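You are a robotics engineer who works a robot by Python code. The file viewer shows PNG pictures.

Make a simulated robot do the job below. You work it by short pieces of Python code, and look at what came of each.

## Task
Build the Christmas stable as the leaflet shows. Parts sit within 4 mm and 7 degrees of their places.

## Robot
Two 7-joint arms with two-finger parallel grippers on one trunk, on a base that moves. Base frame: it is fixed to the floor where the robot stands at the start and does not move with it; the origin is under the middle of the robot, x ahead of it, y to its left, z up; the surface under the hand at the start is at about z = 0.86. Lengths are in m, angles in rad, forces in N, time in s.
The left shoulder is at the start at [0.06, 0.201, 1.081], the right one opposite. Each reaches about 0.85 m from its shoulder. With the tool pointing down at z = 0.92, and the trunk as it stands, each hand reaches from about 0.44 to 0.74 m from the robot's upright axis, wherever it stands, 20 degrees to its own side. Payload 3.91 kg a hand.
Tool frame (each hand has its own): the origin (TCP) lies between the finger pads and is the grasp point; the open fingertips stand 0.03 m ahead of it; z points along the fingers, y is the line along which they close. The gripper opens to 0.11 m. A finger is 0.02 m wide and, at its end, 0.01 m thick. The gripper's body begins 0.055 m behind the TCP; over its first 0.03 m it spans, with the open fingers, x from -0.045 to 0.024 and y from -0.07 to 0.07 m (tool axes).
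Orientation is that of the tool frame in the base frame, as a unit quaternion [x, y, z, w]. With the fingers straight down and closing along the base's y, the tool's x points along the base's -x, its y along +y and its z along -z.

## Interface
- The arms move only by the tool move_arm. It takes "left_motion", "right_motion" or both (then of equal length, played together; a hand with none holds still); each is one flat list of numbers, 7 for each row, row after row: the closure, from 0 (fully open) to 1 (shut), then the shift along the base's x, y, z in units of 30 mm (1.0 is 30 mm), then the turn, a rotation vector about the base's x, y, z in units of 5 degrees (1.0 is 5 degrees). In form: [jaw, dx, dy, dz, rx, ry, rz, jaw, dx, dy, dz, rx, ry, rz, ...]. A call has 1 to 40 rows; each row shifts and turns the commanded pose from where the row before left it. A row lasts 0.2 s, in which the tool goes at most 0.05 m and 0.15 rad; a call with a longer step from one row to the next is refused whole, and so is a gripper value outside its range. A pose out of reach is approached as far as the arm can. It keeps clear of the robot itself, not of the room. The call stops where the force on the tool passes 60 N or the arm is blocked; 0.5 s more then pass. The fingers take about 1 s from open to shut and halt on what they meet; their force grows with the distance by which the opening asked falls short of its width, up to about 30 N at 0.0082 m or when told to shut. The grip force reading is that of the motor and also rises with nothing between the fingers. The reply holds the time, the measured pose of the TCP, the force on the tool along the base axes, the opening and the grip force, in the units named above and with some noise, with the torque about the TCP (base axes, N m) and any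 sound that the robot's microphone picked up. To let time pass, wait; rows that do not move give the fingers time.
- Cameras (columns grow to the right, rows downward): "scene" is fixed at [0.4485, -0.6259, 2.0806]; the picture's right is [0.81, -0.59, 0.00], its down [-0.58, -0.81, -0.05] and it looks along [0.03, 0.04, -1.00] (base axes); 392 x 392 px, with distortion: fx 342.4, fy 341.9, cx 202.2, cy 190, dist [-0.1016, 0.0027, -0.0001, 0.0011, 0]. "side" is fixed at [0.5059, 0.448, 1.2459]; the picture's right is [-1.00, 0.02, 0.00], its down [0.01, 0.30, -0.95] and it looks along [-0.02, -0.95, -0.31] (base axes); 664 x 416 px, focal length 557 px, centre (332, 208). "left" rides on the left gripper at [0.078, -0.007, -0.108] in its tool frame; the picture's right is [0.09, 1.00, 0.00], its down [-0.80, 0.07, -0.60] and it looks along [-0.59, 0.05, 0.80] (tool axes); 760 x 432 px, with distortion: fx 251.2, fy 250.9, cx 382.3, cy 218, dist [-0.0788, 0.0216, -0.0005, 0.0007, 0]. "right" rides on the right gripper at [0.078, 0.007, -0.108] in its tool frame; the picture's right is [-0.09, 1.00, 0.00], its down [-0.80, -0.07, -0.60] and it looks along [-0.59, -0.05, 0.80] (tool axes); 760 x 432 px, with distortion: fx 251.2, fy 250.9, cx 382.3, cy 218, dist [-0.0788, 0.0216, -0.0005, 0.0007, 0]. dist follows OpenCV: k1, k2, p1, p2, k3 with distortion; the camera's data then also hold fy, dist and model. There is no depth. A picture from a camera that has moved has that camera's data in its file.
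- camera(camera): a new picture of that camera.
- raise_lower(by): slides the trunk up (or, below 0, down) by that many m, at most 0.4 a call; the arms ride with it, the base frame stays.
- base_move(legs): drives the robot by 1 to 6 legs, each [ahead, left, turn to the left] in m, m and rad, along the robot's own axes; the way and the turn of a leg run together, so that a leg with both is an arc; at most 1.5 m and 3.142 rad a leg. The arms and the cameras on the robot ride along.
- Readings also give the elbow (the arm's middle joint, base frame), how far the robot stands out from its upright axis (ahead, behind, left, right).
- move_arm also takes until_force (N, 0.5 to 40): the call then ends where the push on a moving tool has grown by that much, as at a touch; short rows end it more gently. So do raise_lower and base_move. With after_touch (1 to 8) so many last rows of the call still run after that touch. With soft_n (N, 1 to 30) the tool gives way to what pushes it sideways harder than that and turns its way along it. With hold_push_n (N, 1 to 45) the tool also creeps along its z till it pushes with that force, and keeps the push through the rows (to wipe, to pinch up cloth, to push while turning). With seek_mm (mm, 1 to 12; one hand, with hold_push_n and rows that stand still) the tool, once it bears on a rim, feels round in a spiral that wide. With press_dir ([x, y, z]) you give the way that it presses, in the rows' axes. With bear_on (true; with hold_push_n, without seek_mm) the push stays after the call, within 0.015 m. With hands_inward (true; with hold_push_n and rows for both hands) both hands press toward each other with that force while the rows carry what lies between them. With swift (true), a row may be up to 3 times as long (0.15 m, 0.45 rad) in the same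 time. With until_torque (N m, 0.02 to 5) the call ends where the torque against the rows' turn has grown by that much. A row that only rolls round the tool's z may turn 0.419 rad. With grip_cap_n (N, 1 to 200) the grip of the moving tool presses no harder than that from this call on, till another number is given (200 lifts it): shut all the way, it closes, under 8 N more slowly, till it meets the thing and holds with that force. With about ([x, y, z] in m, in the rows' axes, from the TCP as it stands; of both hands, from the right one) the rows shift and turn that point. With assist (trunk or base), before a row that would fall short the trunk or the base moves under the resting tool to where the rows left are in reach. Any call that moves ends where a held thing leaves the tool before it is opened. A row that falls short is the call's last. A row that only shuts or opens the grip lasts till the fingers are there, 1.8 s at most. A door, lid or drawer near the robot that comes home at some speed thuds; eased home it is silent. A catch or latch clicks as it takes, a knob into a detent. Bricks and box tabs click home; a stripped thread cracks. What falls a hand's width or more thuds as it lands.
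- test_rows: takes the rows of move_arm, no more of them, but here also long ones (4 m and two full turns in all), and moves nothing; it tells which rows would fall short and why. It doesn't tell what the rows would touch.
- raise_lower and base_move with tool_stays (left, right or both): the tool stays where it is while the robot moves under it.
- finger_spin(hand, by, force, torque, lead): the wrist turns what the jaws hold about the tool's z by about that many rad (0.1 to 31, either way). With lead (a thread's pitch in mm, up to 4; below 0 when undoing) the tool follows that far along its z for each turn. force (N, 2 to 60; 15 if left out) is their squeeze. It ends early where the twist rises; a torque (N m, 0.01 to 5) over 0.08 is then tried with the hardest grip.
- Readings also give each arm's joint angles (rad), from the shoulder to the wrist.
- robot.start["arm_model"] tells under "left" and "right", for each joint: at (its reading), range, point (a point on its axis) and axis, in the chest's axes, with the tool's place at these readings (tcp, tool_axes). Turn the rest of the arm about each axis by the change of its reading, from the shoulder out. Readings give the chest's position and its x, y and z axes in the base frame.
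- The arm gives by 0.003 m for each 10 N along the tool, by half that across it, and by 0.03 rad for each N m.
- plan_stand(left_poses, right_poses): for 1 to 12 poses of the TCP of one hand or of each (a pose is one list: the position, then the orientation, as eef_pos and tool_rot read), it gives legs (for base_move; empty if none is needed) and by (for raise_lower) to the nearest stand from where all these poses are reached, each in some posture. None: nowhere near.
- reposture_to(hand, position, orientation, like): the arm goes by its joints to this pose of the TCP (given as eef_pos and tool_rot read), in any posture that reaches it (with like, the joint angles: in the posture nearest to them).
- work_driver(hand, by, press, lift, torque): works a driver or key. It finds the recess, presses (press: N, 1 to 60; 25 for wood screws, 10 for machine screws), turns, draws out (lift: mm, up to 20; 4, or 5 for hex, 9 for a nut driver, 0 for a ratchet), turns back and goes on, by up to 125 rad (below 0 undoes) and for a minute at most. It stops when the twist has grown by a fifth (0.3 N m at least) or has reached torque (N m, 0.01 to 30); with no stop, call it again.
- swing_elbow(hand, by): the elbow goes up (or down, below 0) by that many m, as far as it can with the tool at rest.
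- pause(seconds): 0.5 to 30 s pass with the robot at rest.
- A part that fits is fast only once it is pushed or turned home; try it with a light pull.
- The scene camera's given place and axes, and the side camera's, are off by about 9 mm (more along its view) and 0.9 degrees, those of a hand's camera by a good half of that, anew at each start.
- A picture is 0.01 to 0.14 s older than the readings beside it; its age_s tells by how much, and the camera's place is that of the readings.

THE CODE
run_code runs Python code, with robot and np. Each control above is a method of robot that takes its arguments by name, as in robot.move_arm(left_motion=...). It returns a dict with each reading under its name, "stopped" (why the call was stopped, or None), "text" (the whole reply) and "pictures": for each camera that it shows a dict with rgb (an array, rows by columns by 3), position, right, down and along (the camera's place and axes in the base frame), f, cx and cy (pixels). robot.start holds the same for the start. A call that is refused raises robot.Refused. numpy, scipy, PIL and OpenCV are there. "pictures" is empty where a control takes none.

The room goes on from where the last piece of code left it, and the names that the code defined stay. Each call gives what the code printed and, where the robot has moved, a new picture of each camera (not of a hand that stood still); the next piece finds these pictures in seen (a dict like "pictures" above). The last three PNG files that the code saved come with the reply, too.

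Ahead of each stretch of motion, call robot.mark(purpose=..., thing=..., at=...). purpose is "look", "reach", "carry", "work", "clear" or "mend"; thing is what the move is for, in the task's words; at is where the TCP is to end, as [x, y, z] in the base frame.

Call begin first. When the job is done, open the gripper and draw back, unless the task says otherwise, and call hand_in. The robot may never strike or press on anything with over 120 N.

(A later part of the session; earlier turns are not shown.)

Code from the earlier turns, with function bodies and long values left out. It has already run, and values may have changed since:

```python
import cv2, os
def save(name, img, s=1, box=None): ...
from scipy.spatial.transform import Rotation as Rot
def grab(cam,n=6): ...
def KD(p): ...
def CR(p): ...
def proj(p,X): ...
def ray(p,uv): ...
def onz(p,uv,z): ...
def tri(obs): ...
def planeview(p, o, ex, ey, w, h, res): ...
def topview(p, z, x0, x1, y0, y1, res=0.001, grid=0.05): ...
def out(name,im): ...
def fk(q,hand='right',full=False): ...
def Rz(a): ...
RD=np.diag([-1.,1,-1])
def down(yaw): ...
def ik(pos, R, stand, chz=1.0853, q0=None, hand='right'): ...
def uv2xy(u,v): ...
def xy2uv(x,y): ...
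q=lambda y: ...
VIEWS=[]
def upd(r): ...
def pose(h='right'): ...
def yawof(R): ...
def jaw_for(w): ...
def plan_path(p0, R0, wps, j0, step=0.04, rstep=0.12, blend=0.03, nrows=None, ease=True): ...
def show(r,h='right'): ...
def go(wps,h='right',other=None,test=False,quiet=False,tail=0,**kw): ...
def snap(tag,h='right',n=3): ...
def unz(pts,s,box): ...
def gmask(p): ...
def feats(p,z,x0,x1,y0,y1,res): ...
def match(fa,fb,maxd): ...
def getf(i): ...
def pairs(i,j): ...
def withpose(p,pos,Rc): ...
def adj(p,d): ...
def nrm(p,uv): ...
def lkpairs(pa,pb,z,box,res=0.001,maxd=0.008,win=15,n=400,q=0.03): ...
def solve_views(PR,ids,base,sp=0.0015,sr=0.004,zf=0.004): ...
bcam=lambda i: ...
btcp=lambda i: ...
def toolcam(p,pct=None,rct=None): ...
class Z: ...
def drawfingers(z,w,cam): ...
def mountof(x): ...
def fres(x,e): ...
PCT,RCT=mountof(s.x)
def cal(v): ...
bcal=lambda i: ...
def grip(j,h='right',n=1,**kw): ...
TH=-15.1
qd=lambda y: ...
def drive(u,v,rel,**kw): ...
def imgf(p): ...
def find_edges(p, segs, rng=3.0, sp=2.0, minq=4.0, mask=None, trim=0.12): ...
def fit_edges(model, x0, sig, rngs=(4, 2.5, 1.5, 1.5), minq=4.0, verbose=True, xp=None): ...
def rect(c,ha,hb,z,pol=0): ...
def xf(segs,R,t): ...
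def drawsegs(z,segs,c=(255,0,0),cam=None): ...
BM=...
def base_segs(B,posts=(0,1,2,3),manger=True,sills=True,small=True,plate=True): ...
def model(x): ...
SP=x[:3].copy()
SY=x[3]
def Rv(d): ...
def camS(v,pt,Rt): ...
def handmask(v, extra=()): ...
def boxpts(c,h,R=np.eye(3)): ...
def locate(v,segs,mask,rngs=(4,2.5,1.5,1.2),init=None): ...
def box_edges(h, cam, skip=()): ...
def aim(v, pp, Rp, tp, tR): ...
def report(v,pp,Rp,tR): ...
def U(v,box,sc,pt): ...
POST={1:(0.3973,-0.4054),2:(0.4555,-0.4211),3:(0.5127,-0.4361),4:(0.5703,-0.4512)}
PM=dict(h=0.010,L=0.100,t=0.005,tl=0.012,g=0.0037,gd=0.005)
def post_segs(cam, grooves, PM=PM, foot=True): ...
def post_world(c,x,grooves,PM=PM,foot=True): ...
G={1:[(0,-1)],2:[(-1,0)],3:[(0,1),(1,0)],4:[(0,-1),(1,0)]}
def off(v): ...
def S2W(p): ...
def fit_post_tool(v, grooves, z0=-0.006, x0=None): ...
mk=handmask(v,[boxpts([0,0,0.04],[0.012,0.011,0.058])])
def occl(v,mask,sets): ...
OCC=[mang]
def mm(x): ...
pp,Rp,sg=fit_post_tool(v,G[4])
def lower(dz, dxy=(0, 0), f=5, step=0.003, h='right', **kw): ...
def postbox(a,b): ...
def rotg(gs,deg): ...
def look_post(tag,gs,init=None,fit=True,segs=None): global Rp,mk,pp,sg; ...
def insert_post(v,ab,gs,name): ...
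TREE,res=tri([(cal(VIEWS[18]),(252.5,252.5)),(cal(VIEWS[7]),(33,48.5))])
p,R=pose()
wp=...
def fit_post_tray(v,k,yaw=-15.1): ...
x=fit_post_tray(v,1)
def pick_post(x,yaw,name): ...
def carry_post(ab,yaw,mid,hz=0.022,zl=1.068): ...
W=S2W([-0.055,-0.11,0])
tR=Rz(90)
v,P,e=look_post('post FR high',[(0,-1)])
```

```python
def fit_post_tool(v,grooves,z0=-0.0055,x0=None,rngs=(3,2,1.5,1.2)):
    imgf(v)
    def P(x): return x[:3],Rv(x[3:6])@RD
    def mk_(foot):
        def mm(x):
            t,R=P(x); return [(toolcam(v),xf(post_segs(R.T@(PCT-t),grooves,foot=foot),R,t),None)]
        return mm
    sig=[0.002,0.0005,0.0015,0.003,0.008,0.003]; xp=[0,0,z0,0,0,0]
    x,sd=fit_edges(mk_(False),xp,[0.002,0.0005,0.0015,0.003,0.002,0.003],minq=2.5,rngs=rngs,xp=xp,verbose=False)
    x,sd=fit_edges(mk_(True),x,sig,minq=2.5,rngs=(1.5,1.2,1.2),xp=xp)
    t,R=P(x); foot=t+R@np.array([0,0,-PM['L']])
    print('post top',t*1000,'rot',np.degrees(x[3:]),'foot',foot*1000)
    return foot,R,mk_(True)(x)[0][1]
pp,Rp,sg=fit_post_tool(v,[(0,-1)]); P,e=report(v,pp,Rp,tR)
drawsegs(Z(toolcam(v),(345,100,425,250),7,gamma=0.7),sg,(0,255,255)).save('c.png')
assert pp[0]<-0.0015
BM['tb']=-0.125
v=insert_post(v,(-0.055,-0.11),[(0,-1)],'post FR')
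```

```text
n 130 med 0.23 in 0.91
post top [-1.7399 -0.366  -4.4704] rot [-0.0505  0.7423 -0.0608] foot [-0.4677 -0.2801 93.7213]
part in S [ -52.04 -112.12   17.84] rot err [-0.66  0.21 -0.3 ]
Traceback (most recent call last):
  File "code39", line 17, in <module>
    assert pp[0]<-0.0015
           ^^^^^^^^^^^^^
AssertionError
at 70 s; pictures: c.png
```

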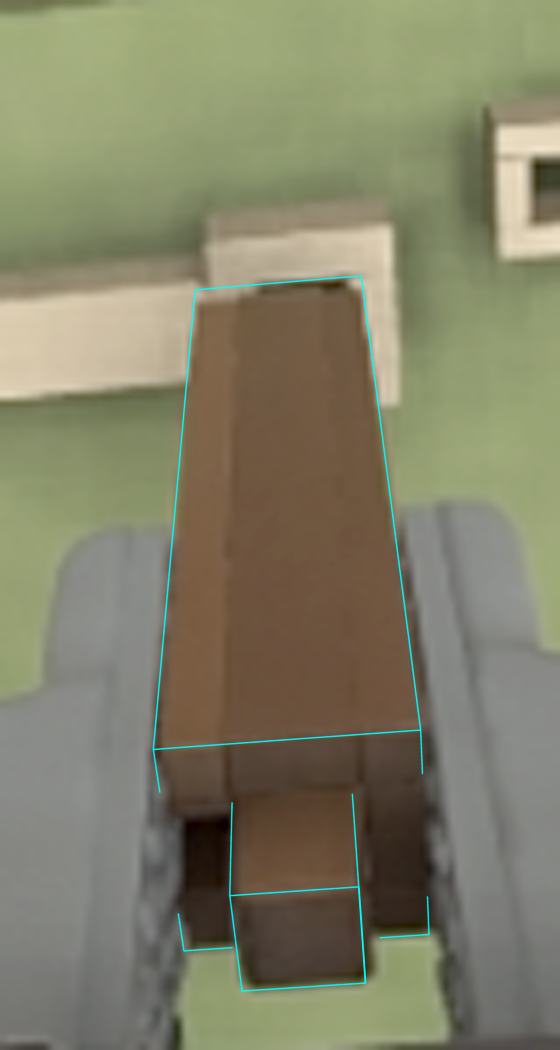

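```python
def fit_post_tool(v,grooves,z0=-0.0055,mask=None,rngs=(3,2,1.5,1.2)):
    imgf(v)
    def P(x): return x[:3],Rv(x[3:6])@RD
    def mk_(foot):
        def mm(x):
            t,R=P(x); return [(toolcam(v),xf(post_segs(R.T@(PCT-t),grooves,foot=foot),R,t),mask)]
        return mm
    sig=[0.002,0.0005,0.0015,0.003,0.008,0.003]; xp=[0,0,z0,0,0,0]
    x,sd=fit_edges(mk_(False),xp,[0.002,0.0005,0.0015,0.003,0.002,0.003],minq=2.5,rngs=rngs,xp=xp,verbose=False)
    x,sd=fit_edges(mk_(True),x,sig,minq=2.5,rngs=(1.5,1.2,1.2),xp=xp)
    t,R=P(x); foot=t+R@np.array([0,0,-PM['L']])
    print('post top',t*1000,'rot',np.degrees(x[3:]),'foot',foot*1000)
    return foot,R,mk_(True)(x)[0][1]
m_=np.full((432,760),255,np.uint8); m_[135:146,380:396]=0
pp,Rp,sg=fit_post_tool(v,[(0,-1)],mask=m_); P,e=report(v,pp,Rp,tR)
drawsegs(Z(toolcam(v),(345,100,425,250),7,gamma=0.7),sg,(0,255,255)).save('c.png')
assert pp[0]<-0.0012
BM['tb']=-0.125
v=insert_post(v,(-0.055,-0.11),[(0,-1)],'post FR')
```

```text
Traceback (most recent call last):
  File "code40", line 16, in <module>
    pp,Rp,sg=fit_post_tool(v,[(0,-1)],mask=m_); P,e=report(v,pp,Rp,tR)
             ~~~~~~~~~~~~~^^^^^^^^^^^^^^^^^^^^
  File "code40", line 11, in fit_post_tool
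    x,sd=fit_edges(mk_(True),x,sig,minq=2.5,rngs=(1.5,1.2,1.2),xp=xp)
         ~~~~~~~~~^^^^^^^^^^^^^^^^^^^^^^^^^^^^^^^^^^^^^^^^^^^^^^^^^^^
  File "code20", line 49, in fit_edges
    s=least_squares(f,(x-xp)/sig); x=xp+s.x*sig
  File "code20", line 45, in f
    rs.append(((proj(p,Aa[k]+(Bb[k]-Aa[k])*t[:,None])-u)*nn).sum(1))
                       ~~^^^
IndexError: index 16 is out of bounds for axis 0 with size 16
at 70 s; pictures: none, as the robot has not moved
```

```python
def fit_post_tool(v,grooves,z0=-0.0055,mask=None,rngs=(3,2,1.5,1.2)):
    imgf(v); cam0=RD.T@(PCT-np.array([0,0,z0]))
    def P(x): return x[:3],Rv(x[3:6])@RD
    def mk_(foot):
        S0=post_segs(cam0,grooves,foot=foot)
        def mm(x):
            t,R=P(x); return [(toolcam(v),xf(S0,R,t),mask)]
        return mm
    sig=[0.002,0.0005,0.0015,0.003,0.008,0.003]; xp=[0,0,z0,0,0,0]
    x,sd=fit_edges(mk_(False),xp,[0.002,0.0005,0.0015,0.003,0.002,0.003],minq=2.5,rngs=rngs,xp=xp,verbose=False)
    x,sd=fit_edges(mk_(True),x,sig,minq=2.5,rngs=(1.5,1.2,1.2),xp=xp)
    t,R=P(x); foot=t+R@np.array([0,0,-PM['L']])
    print('post top',t*1000,'rot',np.degrees(x[3:]),'foot',foot*1000)
    return foot,R,mk_(True)(x)[0][1]
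pp,Rp,sg=fit_post_tool(v,[(0,-1)],mask=m_); P,e=report(v,pp,Rp,tR)
drawsegs(Z(toolcam(v),(345,100,425,250),7,gamma=0.7),sg,(0,255,255)).save('c.png')
assert pp[0]<-0.0012
BM['tb']=-0.125
v=insert_post(v,(-0.055,-0.11),[(0,-1)],'post FR')
```

```text
n 122 med 0.18 in 0.92
post top [-1.6941 -0.3704 -4.6445] rot [-0.0162 -0.0618 -0.0417] foot [-1.8001 -0.3425 93.5555]
part in S [ -51.97 -110.79   18.01] rot err [ 0.14  0.17 -0.32]
right t 70.3 stop None pos [ 0.4337 -1.071   0.9947] yaw 77.34 tilt [ 0.14 -0.18] F [0.7, 0.5, 0.1] T [0.0, 0.02, 0.03] w 0.0195 g 30.0
   >> right joints allow a turn about the tool's z of: [5.76, -1.047]
view 26 post FR hover cam in tool [ 0.0781  0.0052 -0.1098]
n 229 med 0.14 in 1.00
tool in S [ -55.5724 -112.4901  109.0952] yaw 90.27 tilt [ 0.2282 -0.015 ] corr [ 2.3 -2.9 -0.5] [0.09 0.07 0.1 ] sd [0.41 0.37 0.37]
part in S [ -55.21 -110.32   15.55] rot err [0.29 0.   0.32]
right t 72.2 stop None pos [ 0.4346 -1.0707  0.9766] yaw 77.34 tilt [ 0.21 -0.27] F [1.3, 1.2, 5.3] T [0.11, 0.0, 0.01] w 0.0195 g 29.8
   >> right joints allow a turn about the tool's z of: [5.76, -1.222]
sank 18.1 mm
view 27 post FR down cam in tool [ 0.0792  0.0054 -0.1086]
n 226 med 0.18 in 1.00
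tool in S [ -55.6158 -111.9332   90.8817] yaw 90.25 tilt [ 0.5059 -0.1894] corr [ 1.5 -2.3 -0.1] [ 0.19 -0.01  0.09] sd [0.35 0.31 0.35]
part in S [ -54.97 -109.31   -2.65] rot err [ 0.57 -0.17  0.29]
at 72 s; pictures: scene, right, side, c.png, a.png, b.png
```

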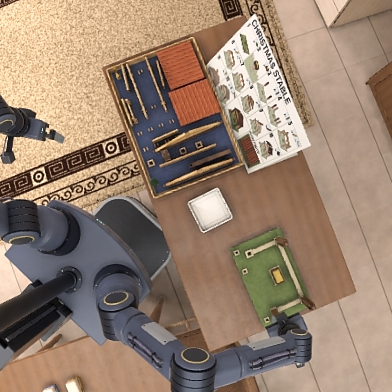

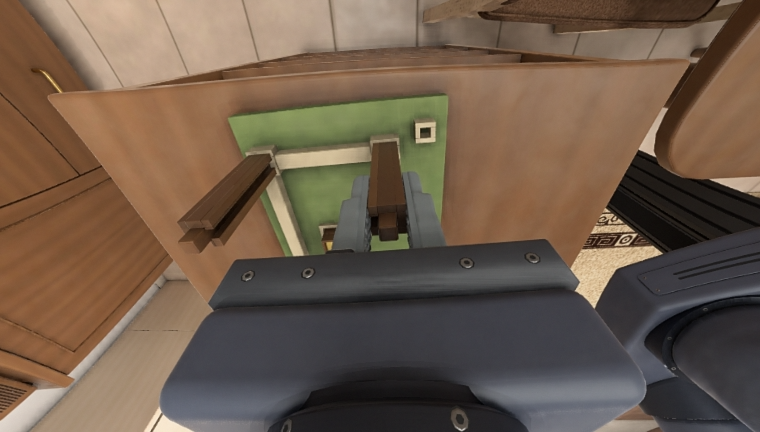

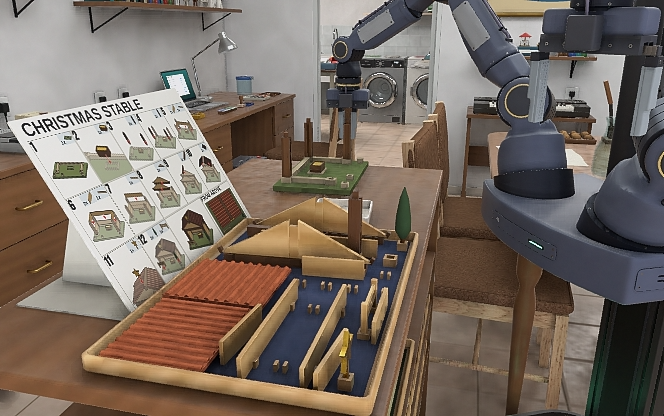

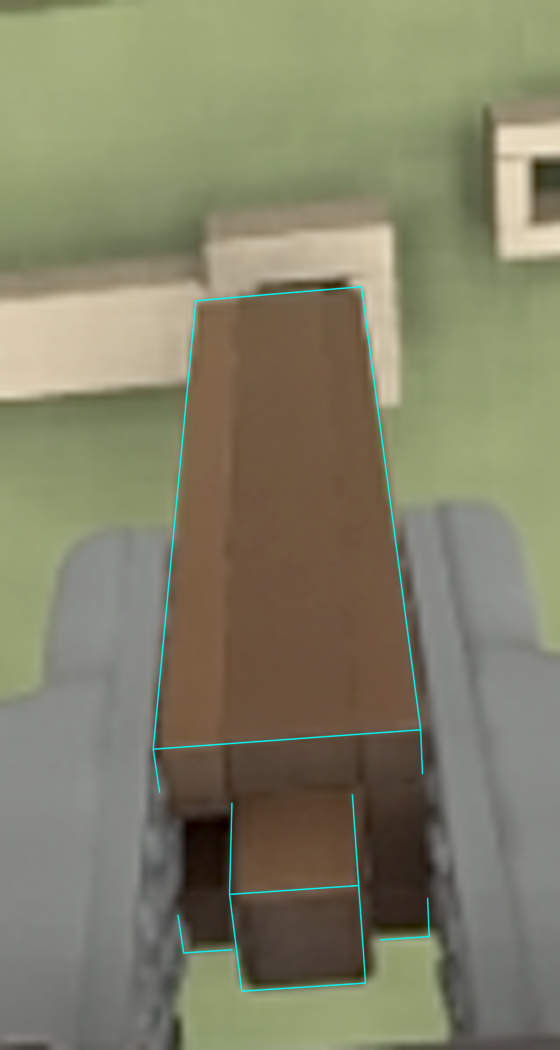

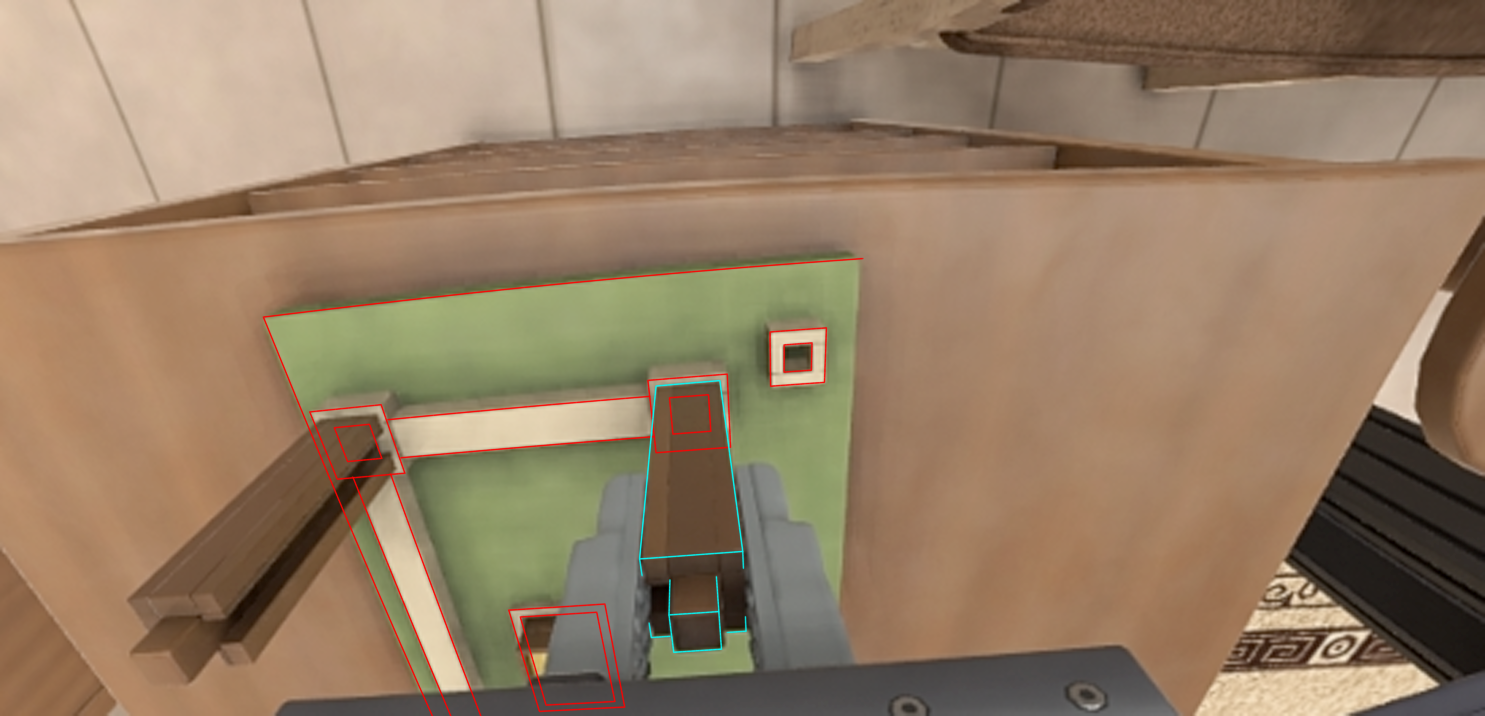

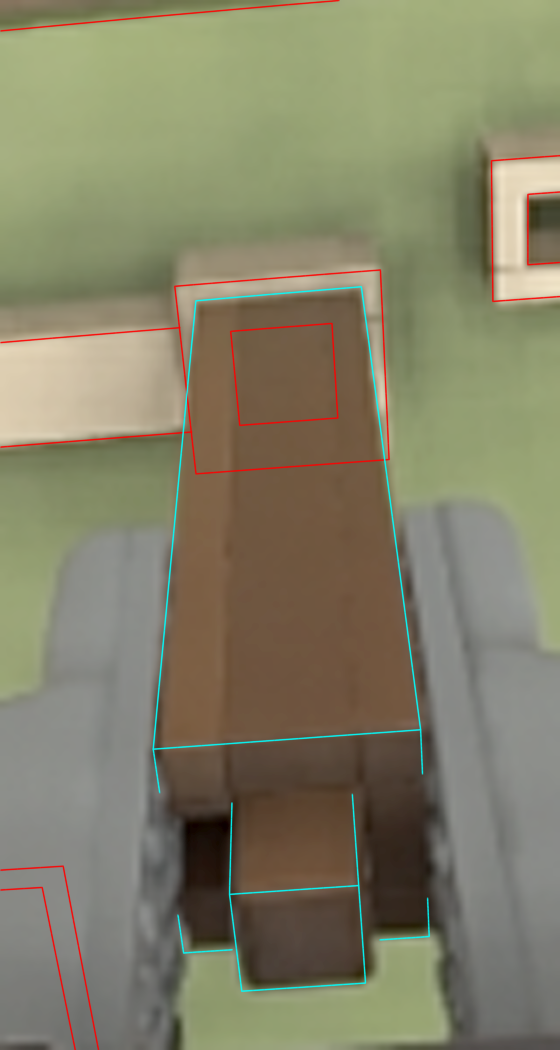

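```python
OCC.append(postbox(-0.055,-0.11))
p,R=pose()
robot.mark(purpose='clear',thing='front right post',at=[float(p[0]),float(p[1]),1.04])
grip(jaw_for(0.042))
wp=[([p[0],p[1],1.02],None,None),([p[0],p[1]+0.02,1.05],None,None),([0.45,-0.55,1.05],down(74.9),None),([*POST[2],1.035],down(74.9),None)]
t=go(wp,test=True); assert 'every row' in t['text']
robot.mark(purpose='reach',thing='front left post',at=[*POST[2],0.966])
r=go(wp,step=0.045,blend=0.025,tail=1)
v=snap('above post2')
def fit_post_tray(v,k,yaw=-15.1):
    c=cal(v); imgf(c); mk=handmask(v); x0=np.array([*POST[k],0.9725,yaw,0,0])
    S0=post_segs(Rz(-yaw)@(c['position']-x0[:3]),G[k],foot=False)
    mm=lambda x:[(c,xf(S0,Rv([x[4],x[5],0])@Rz(x[3]),x[:3]),mk)]
    x,sd=fit_edges(mm,x0,[0.003,0.003,0.0005,1.5,0.008,0.008],minq=2,rngs=(6,4,3,2,1.5,1.2)); print(x,sd[:3]*1000)
    u=proj(c,x[:3]).astype(int); drawsegs(Z(c,(u[0]-60,max(0,u[1]-80),u[0]+60,u[1]+50),7,gamma=0.7),mm(x)[0][1]).save('a.png')
    return x
x=fit_post_tray(v,2)
save('b.png',v['rgb'],2,(0,0,760,432))
```

```text
right t 73.6 stop None pos [ 0.4348 -1.0706  0.9767] yaw 77.34 tilt [ 0.32 -0.04] F [0.36, 0.3, 0.18] T [-0.02, 0.02, -0.03] w 0.0418 g 0.1
   >> right joints allow a turn about the tool's z of: [5.76, -1.222]
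20 rows: every row is in reach
right t 78.3 stop None pos [ 0.4542 -0.4217  1.032 ] yaw 75.21 tilt [-0.29 -0.37] F [0.0, 0.7, -0.1] T [0.03, -0.02, 0.02] w 0.0418 g 0.1
   >> right joints allow a turn about the tool's z of: [4.189, -2.967]
view 28 above post2 cam in tool [ 0.08    0.0061 -0.1102]
n 82 med 0.21 in 0.79
[  0.4531  -0.4185   0.9728 -15.3309  -0.0049   0.0034] [0.1249 0.2225 0.4667]
at 78 s; pictures: scene, right, side, a.png, b.png
```

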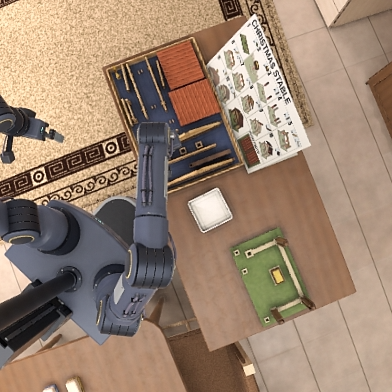

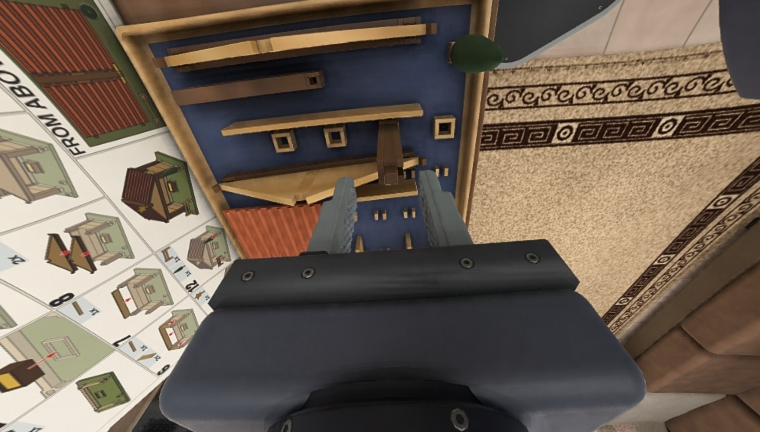

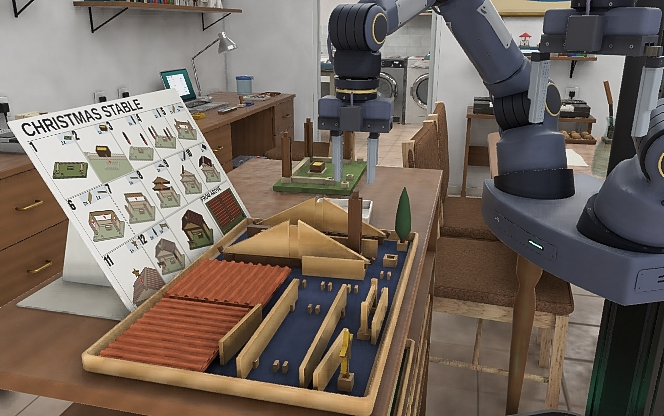

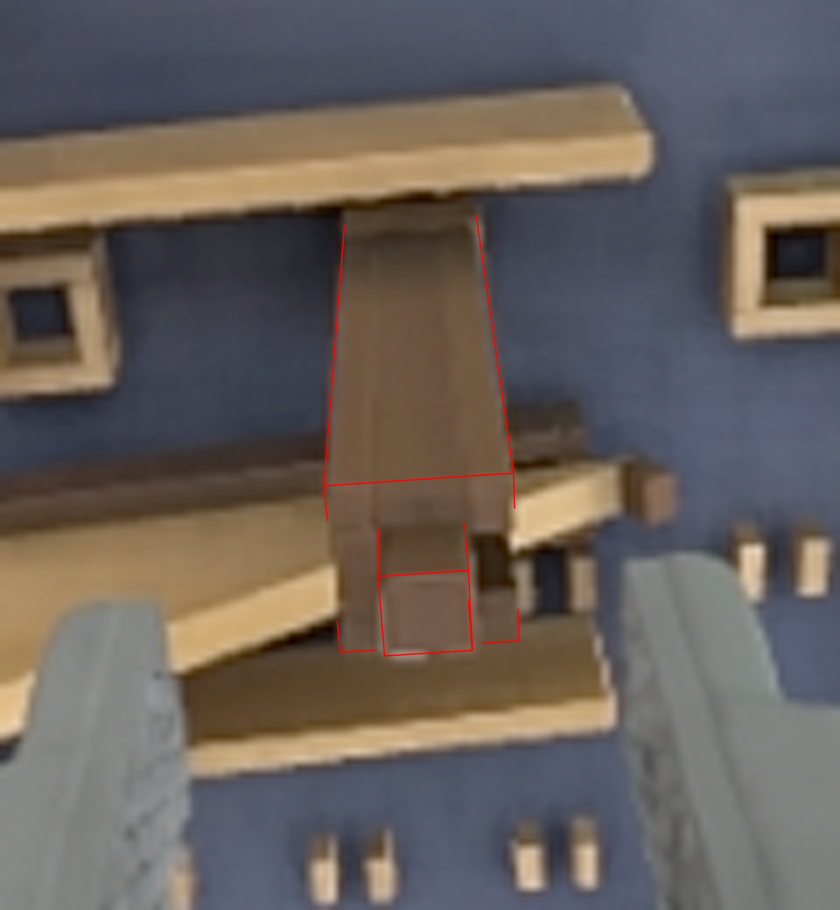

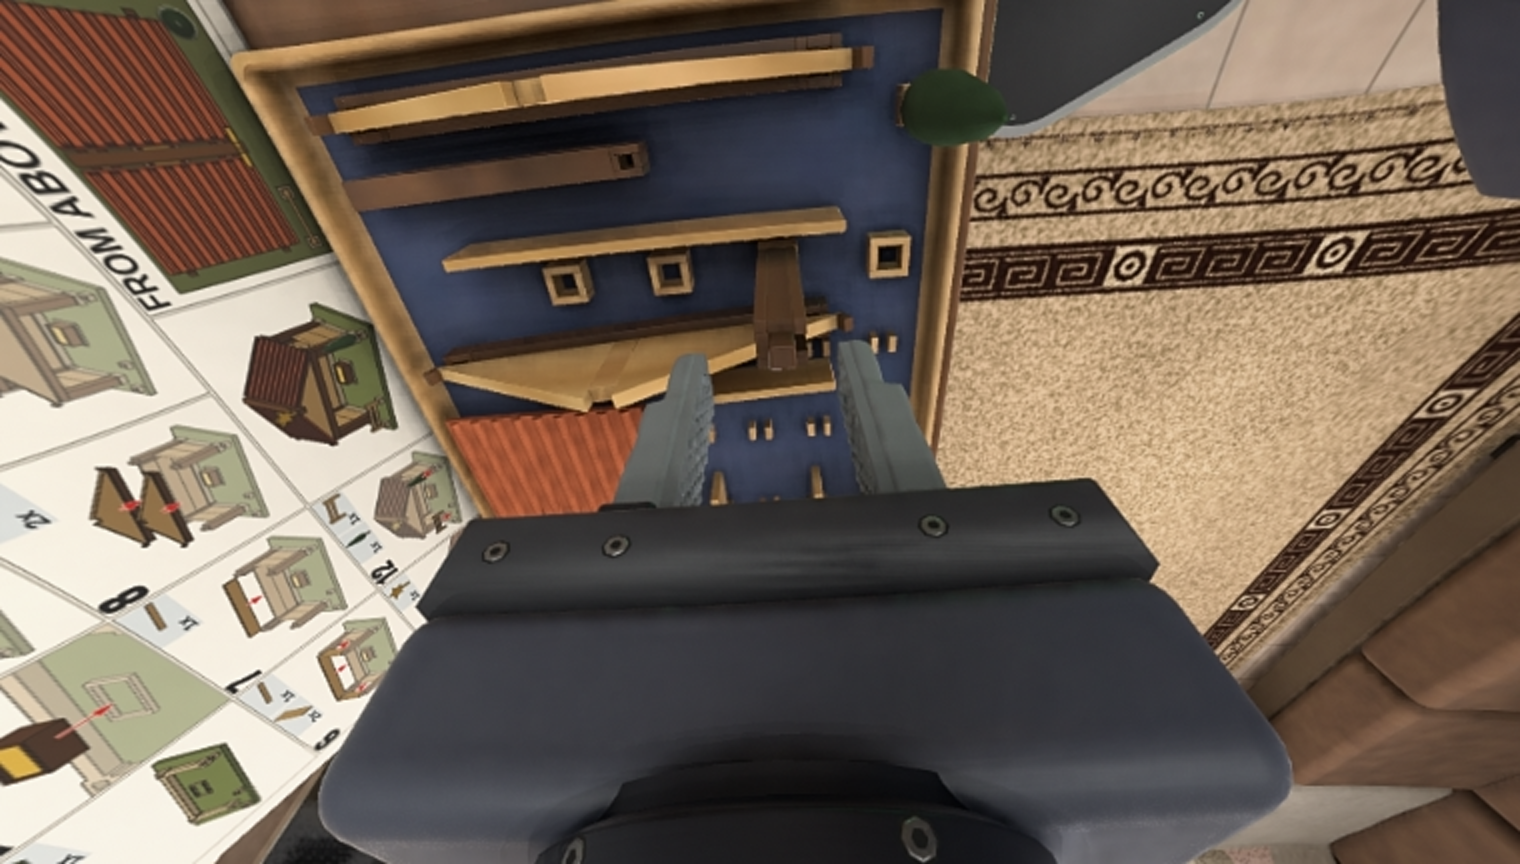

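```python
pick_post(x,74.9,'post2')
W=S2W([-0.055,0.11,0])
robot.mark(purpose='carry',thing='front left post',at=[float(W[0]),float(W[1]),0.978])
p,R=pose()
wp=[([p[0],p[1],p[2]+0.03],None,None),([p[0],p[1],1.075],down(60),None),([0.47,-0.62,1.075],down(-20),None),([W[0],W[1]+0.02,1.04],down(SY-85),None),([W[0]-0.003,W[1]-0.002,1.004],down(SY-90),None)]
t=go(wp,test=True,rstep=0.135,step=0.045); assert 'every row' in t['text']
go(wp,step=0.045,rstep=0.135,blend=0.03,tail=2)
tR=Rz(-90)
v,P,e=look_post('post FL high',[(0,1)],init=np.array([0.003,0.0025,0,0,0,0]))
```

```text
right t 79.6 stop None pos [ 0.4525 -0.4195  0.9658] yaw 74.63 tilt [-0.09 -0.07] F [-0.8, -0.4, -0.6] T [0.01, -0.01, 0.0] w 0.0418 g 0.1
   >> right joints allow a turn about the tool's z of: [4.189, -2.967]
right t 80.6 stop None pos [ 0.4533 -0.4177  0.9665] yaw 74.63 tilt [-0.3  0.2] F [0.04, 0.14, -0.04] T [0.0, 0.05, -0.01] w 0.0199 g 29.7
   >> right joints allow a turn about the tool's z of: [4.189, -2.967]
view 29 post2 gripped cam in tool [ 0.0787  0.0053 -0.1075]
26 rows: every row is in reach
right t 87.0 stop None pos [ 0.4822 -0.8598  1.005 ] yaw -102.66 tilt [-0.43 -0.2 ] F [0.24, 0.13, -0.34] T [0.01, -0.02, 0.01] w 0.0199 g 30.0
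   >> right joints allow a turn about the tool's z of: [2.269, -4.887]
view 30 post FL high cam in tool [ 0.0767  0.0084 -0.1085]
n 139 med 0.29 in 0.76
post top [-1.4004  0.1418 -5.7396] rot [ 0.2288  0.3242 -0.0208] foot [-0.8448 -0.2504 92.458 ]
n 165 med 0.13 in 0.96
tool in S [-54.6434 107.0606 119.8477] yaw -89.92 tilt [-0.3292 -0.124 ] corr [3.2 0.7 0.5] [ 0.14  0.07 -0.02] sd [0.41 0.35 0.34]
part in S [-54.69 105.68  27.4 ] rot err [-0.01  0.11  0.1 ]
at 87 s; pictures: scene, right, side, a.png, b.png
```

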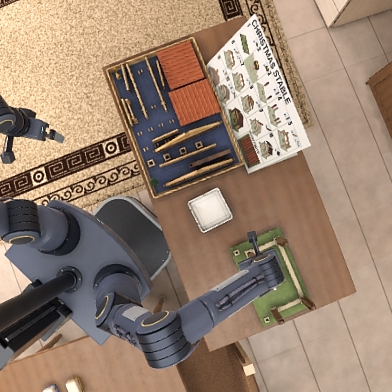

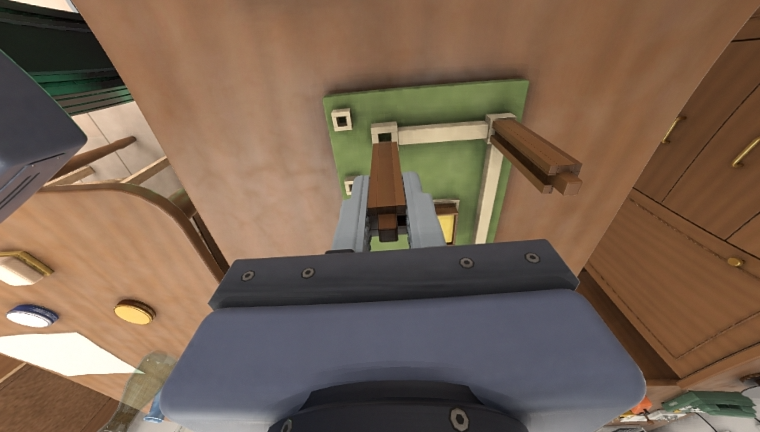

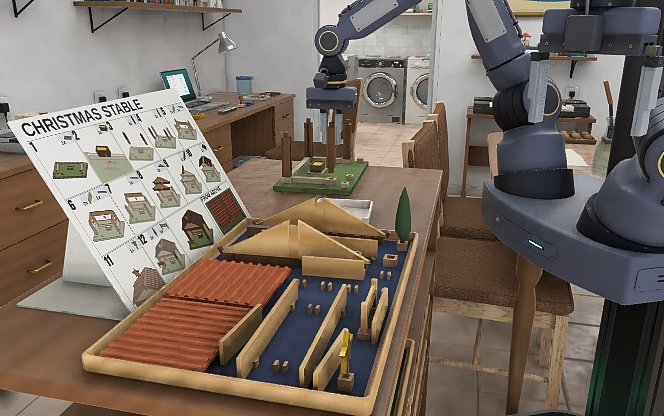

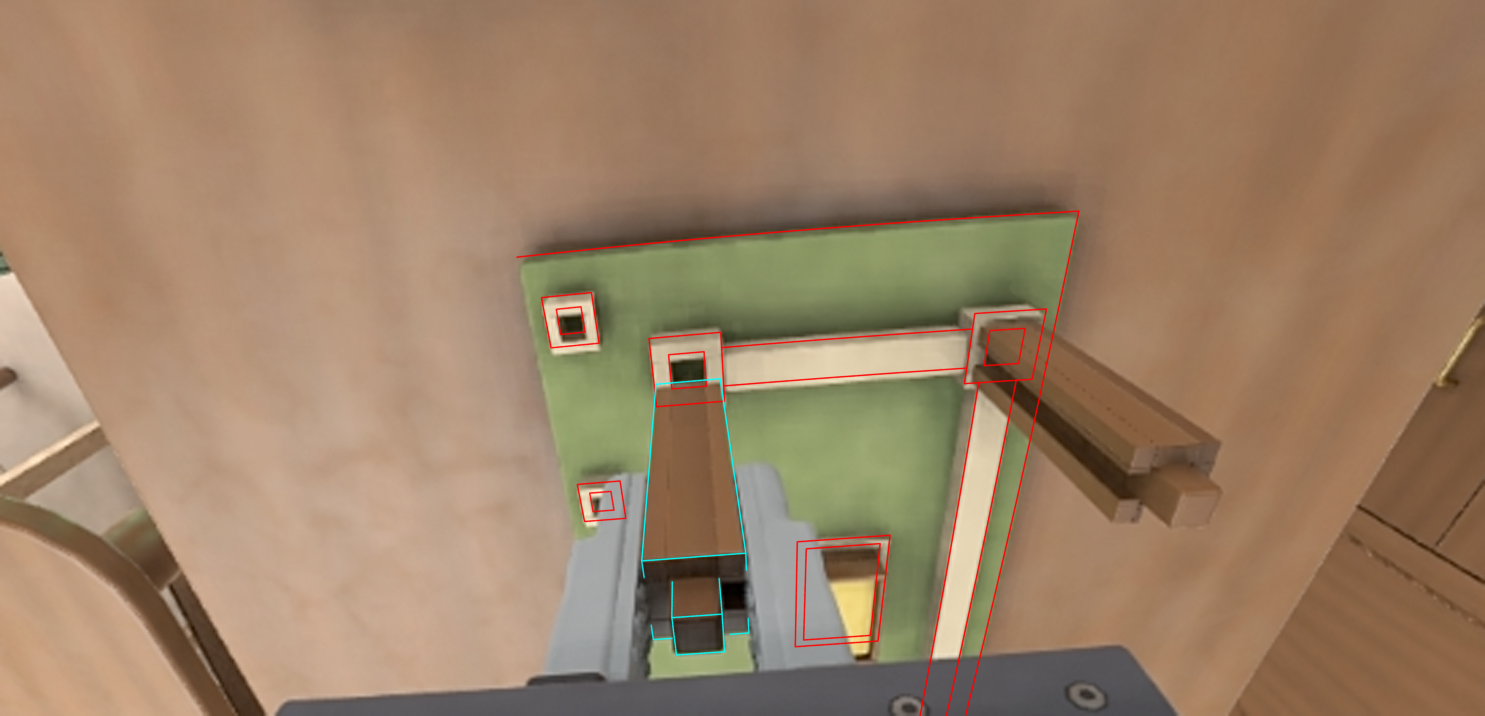

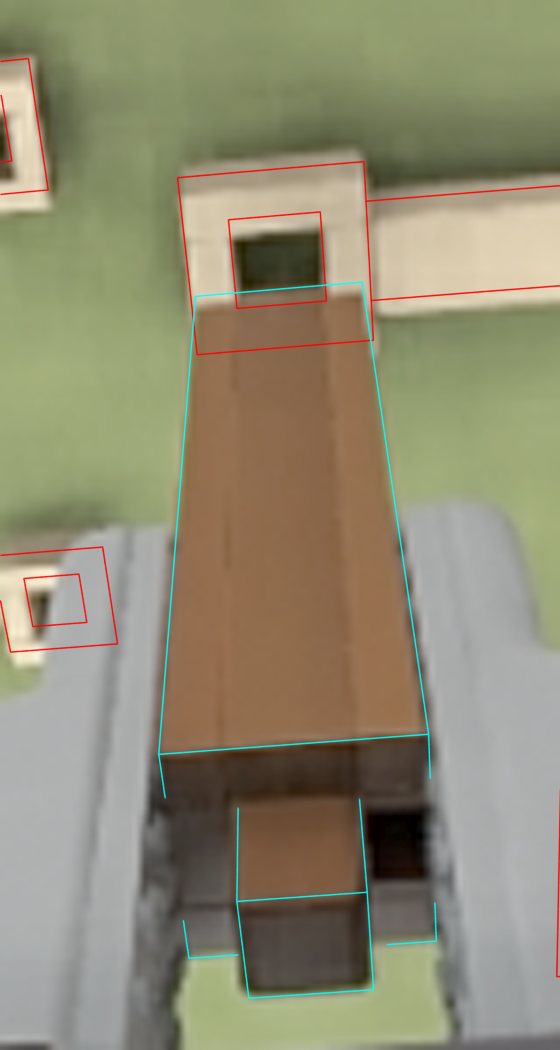

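```python
import itertools
from scipy.ndimage import gaussian_filter
def grads(p):
    if p.get('_gid')!=id(p['rgb']):
        f=imgf(p); p['_g']=(gaussian_filter(f,(0.6,0.6,0),order=(0,1,0)),gaussian_filter(f,(0.6,0.6,0),order=(1,0,0))); p['_gid']=id(p['rgb'])
    return p['_g']
def samples(p,segs,mask,sp=2.0):
    ks=[];ts=[]
    for k,s in enumerate(segs):
        ua,ub=proj(p,s[0]),proj(p,s[1]); L=np.linalg.norm(ub-ua)
        if not np.isfinite(L) or L>2000: continue
        n=int(np.clip(L/sp,2,25)); t=np.linspace(0.12,0.88,n); u=proj(p,s[0]+(s[1]-s[0])*t[:,None])
        for tt,uu in zip(t,u):
            if 4<uu[0]<755 and 4<uu[1]<427 and (mask is None or mask[int(uu[1]+.5),int(uu[0]+.5)]): ks.append(k);ts.append(tt)
    return np.array(ks,int),np.array(ts)
def score(p,segs,kt,sat=40.):
    k,t=kt; Aa=np.array([s[0] for s in segs])[k];Bb=np.array([s[1] for s in segs])[k]
    X=Aa+(Bb-Aa)*t[:,None]; u=proj(p,X); d=proj(p,X+(Bb-Aa)*0.01)-u; d/=np.linalg.norm(d,axis=1,keepdims=True)
    gx,gy=grads(p); uu=np.nan_to_num(u).astype(np.float32)
    a=cv2.remap(gx,uu[:,0:1],uu[:,1:2],cv2.INTER_LINEAR)[:,0];b=cv2.remap(gy,uu[:,0:1],uu[:,1:2],cv2.INTER_LINEAR)[:,0]
    g=np.linalg.norm(-a*d[:,1:2]+b*d[:,0:1],axis=1)/1.732
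    return np.nansum(np.tanh(g/sat))
def coarse(model,x0,axes,sat=40.):
    # axes: list of (direction vector or index, values)
    x0=np.array(x0,float); kts=[samples(*m) for m in model(x0)]; best=(-1,None)
    dirs=[np.eye(len(x0))[a] if np.isscalar(a) else np.array(a,float) for a,_ in axes]
    for vals in itertools.product(*[v for _,v in axes]):
        x=x0+sum(d*t for d,t in zip(dirs,vals)); s=sum(score(m[0],m[1],kt,sat) for m,kt in zip(model(x),kts) if len(kt[0]))
        if s>best[0]: best=(s,x)
    return best[1]
def locate(v,segs,mask,rngs=(2,1.5,1.2),init=None,span=0.005):
    c=cal(v); RS=Rz(SY); p0=RS.T@(c['tcp']-SP); R0=RS.T@c['R']; imgf(v); grads(v)
    mdl=lambda x:[(camS(v,p0+x[:3],Rv(x[3:])@R0),segs,mask)]
    g=np.arange(-span,span+1e-6,0.0005)
    x0=coarse(mdl,np.zeros(6) if init is None else init,[(0,g),(1,g)])
    x,sd=fit_edges(mdl,x0,[0.003]*3+[0.004]*3,rngs=rngs,xp=np.zeros(6))
    pt,Rt=p0+x[:3],Rv(x[3:])@R0; v['S']=(pt,Rt); v['dS']=x
    print('tool in S',pt*1000,'yaw %.2f'%yawof(Rt),'tilt',np.degrees(Rot.from_matrix(Rt@down(yawof(Rt)).T).as_rotvec())[:2],'corr',np.round(x[:3]*1000,1),np.round(np.degrees(x[3:]),2),'sd',np.round(sd[:3]*1000,2))
    return pt,Rt
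locate(v,base_segs(BM,manger=False),occl(v,mk,OCC))
m_=np.full((432,760),255,np.uint8); m_[135:146,378:392]=0
S0=post_segs(RD.T@(PCT-np.array([0,0,-0.0065])),[(0,1)]); grads(v)
mm=lambda x:[(toolcam(v),xf(S0,Rv(x[3:6])@RD,x[:3]),m_)]
x0=coarse(mm,[0,0,-0.0065,0,0,0],[(0,np.arange(-0.003,0.003,0.0003)),(4,np.arange(-0.015,0.015,0.003))])
x,sd=fit_edges(mm,x0,[0.002,0.0005,0.0005,0.003,0.008,0.003],minq=2.5,rngs=(1.2,1.2),xp=[0,0,-0.0065,0,0,0]); print(x*1000)
Rp=Rv(x[3:6])@RD; pp=x[:3]+Rp@np.array([0,0,-PM['L']]); sg=mm(x)[0][1]; print(pp*1000); report(v,pp,Rp,tR)
z=Z(camS(v,*v['S']),(345,100,425,250),7,gamma=0.7); drawsegs(z,base_segs(BM)); drawsegs(z,sg,(0,255,255),toolcam(v)).save('b.png')
```

```text
n 266 med 0.13 in 1.00
tool in S [-54.9712 109.8598 119.5475] yaw -90.04 tilt [-0.6221 -0.2544] corr [2.9 3.5 0.2] [-0.16 -0.06 -0.14] sd [0.39 0.33 0.31]
n 142 med 0.29 in 0.70
[-1.0335  0.1133 -6.3933  3.8868 -6.7607 -0.4808]
[-1.6975 -0.2682 91.8037]
part in S [-54.83 107.17  27.77] rot err [-1.01 -0.03 -0.01]
at 87 s; pictures: b.png
```

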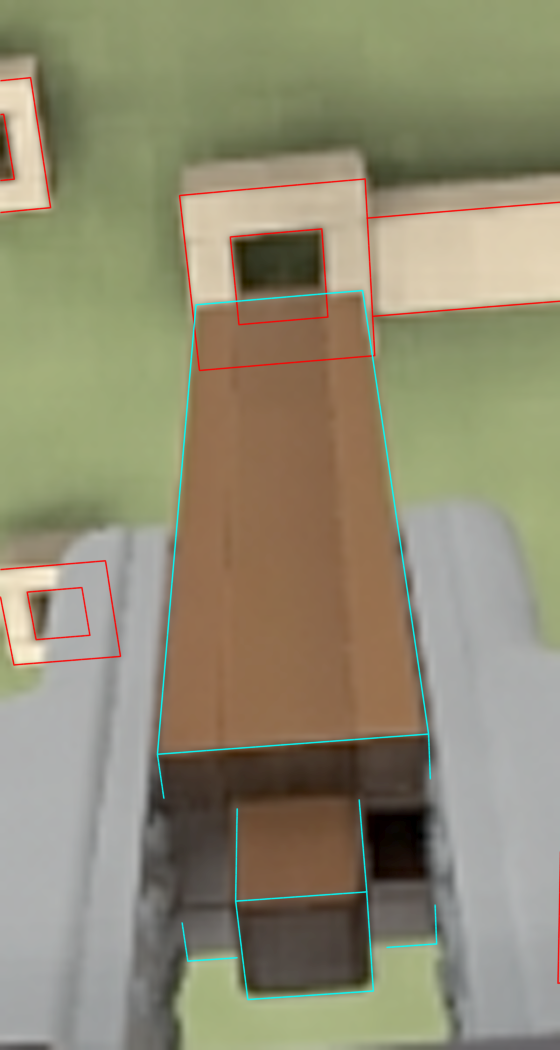

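```python
def look_post(tag,gs,init=None,fit=True,segs=None):
    global mk
    v=snap(tag)
    mk=handmask(v,[boxpts([0,0,0.04],[0.012,0.011,0.058])])
    locate(v,segs or base_segs(BM,manger=False),occl(v,mk,OCC),init=init,span=0.003); P,e=report(v,pp,Rp,tR)
    z=Z(camS(v,*v['S']),(345,100,425,250),7,gamma=0.7); drawsegs(z,base_segs(BM)); drawsegs(z,sg,(0,255,255),toolcam(v)).save('b.png')
    return v,P,e
v=insert_post(v,(-0.055,0.11),[(0,1)],'post FL')
```

```text
right t 87.9 stop None pos [ 0.4832 -0.8588  0.9921] yaw -102.75 tilt [ 0.72 -0.16] F [0.4, -0.8, -0.3] T [-0.01, 0.03, 0.0] w 0.0199 g 29.5
   >> right joints allow a turn about the tool's z of: [2.269, -4.887]
view 31 post FL hover cam in tool [ 0.0759  0.0071 -0.1078]
n 229 med 0.11 in 0.99
tool in S [-54.9063 110.1566 106.6331] yaw -90.02 tilt [ 0.5697 -0.0752] corr [2.6 2.9 0.5] [-0.12 -0.03 -0.12] sd [0.38 0.32 0.32]
part in S [-55.05 109.37  14.82] rot err [0.18 0.15 0.01]
right t 90.2 stop stopped in row 8 (right hand): the force on the tool changed by as much as was asked; the commanded pose now lies on the row's line, as far along as the tool got pos [ 0.4831 -0.8589  0.976 ] yaw -102.75 tilt [ 0.72 -0.16] F [0.4, 0.2, 0.8] T [0.02, -0.02, -0.02] w 0.0199 g 29.9
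   >> right joints allow a turn about the tool's z of: [2.269, -5.061]
   >> stopped in row 8 (right hand): the force on the tool changed by as much as was asked; the commanded pose now lies on the row's line, as far along as the tool got
sank 16.1 mm
view 32 post FL down cam in tool [ 0.076   0.0082 -0.1095]
n 231 med 0.12 in 1.00
tool in S [-54.4757 110.3382  91.4364] yaw -90.03 tilt [ 0.5353 -0.011 ] corr [2.6 3.2 0.6] [-0.17 -0.04 -0.08] sd [0.33 0.28 0.29]
part in S [-54.73 109.5   -0.38] rot err [0.15 0.21 0.  ]
at 90 s; pictures: scene, right, side, b.png
```

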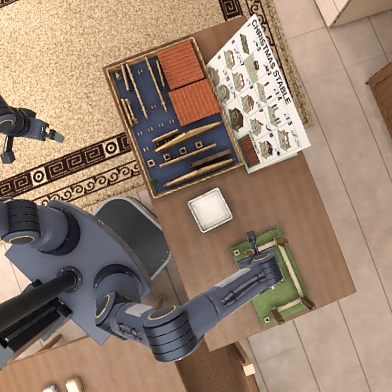

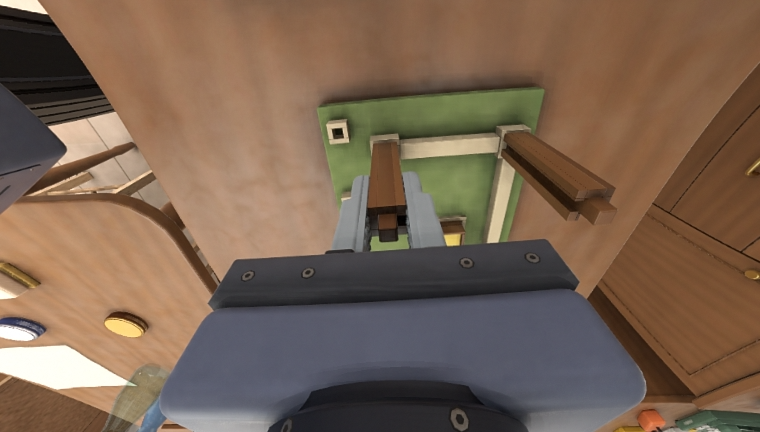

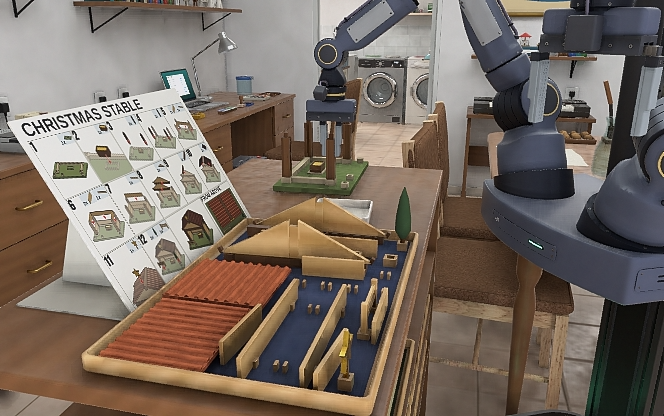

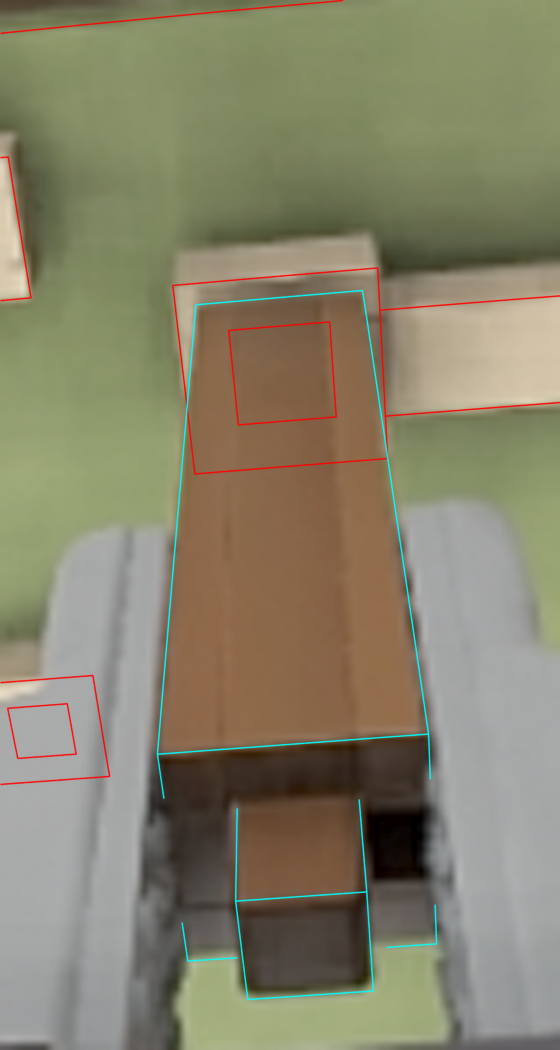

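```python
OCC.append(postbox(-0.055,0.11))
PCT=PCT+np.array([0.0023,0.0002,0]); SP=SP+Rz(SY)@np.array([-0.0025,-0.0002,-0.0002])
def tview(p,z,u0,u1,v0,v1,res=0.0005,grid=0.02,gamma=0.8):
    # table frame: up = +u, left = +v
    RT=Rz(TH); im=planeview(p,RT@np.array([u1,v1,z]),-RT[:,1],-RT[:,0],v1-v0,u1-u0,res)
    im=np.ascontiguousarray((255*(im/255.)**gamma).astype(np.uint8))
    for u in np.arange(np.ceil(u0/grid)*grid,u1,grid):
        i=int(round((u1-u)/res)); cv2.putText(im,'%.2f'%u,(2,i+4),0,0.38,(255,255,0),1)
        for w in np.arange(np.ceil(v0/grid)*grid,v1,grid): cv2.drawMarker(im,(int(round((v1-w)/res)),i),(0,255,255),cv2.MARKER_CROSS,4,1)
    for w in np.arange(np.ceil(v0/grid)*grid,v1,grid):
        cv2.putText(im,'%d'%round(w*100),(int(round((v1-w)/res))-10,12),0,0.38,(255,255,0),1)
    return im
out('a.png',tview(cal(VIEWS[2]),0.892,0.44,0.80,-0.42,0.13,0.0004))
out('b.png',tview(cal(VIEWS[4]),0.892,0.44,0.80,-0.42,0.13,0.0004))
```

```text
at 90 s; pictures: a.png, b.png
```

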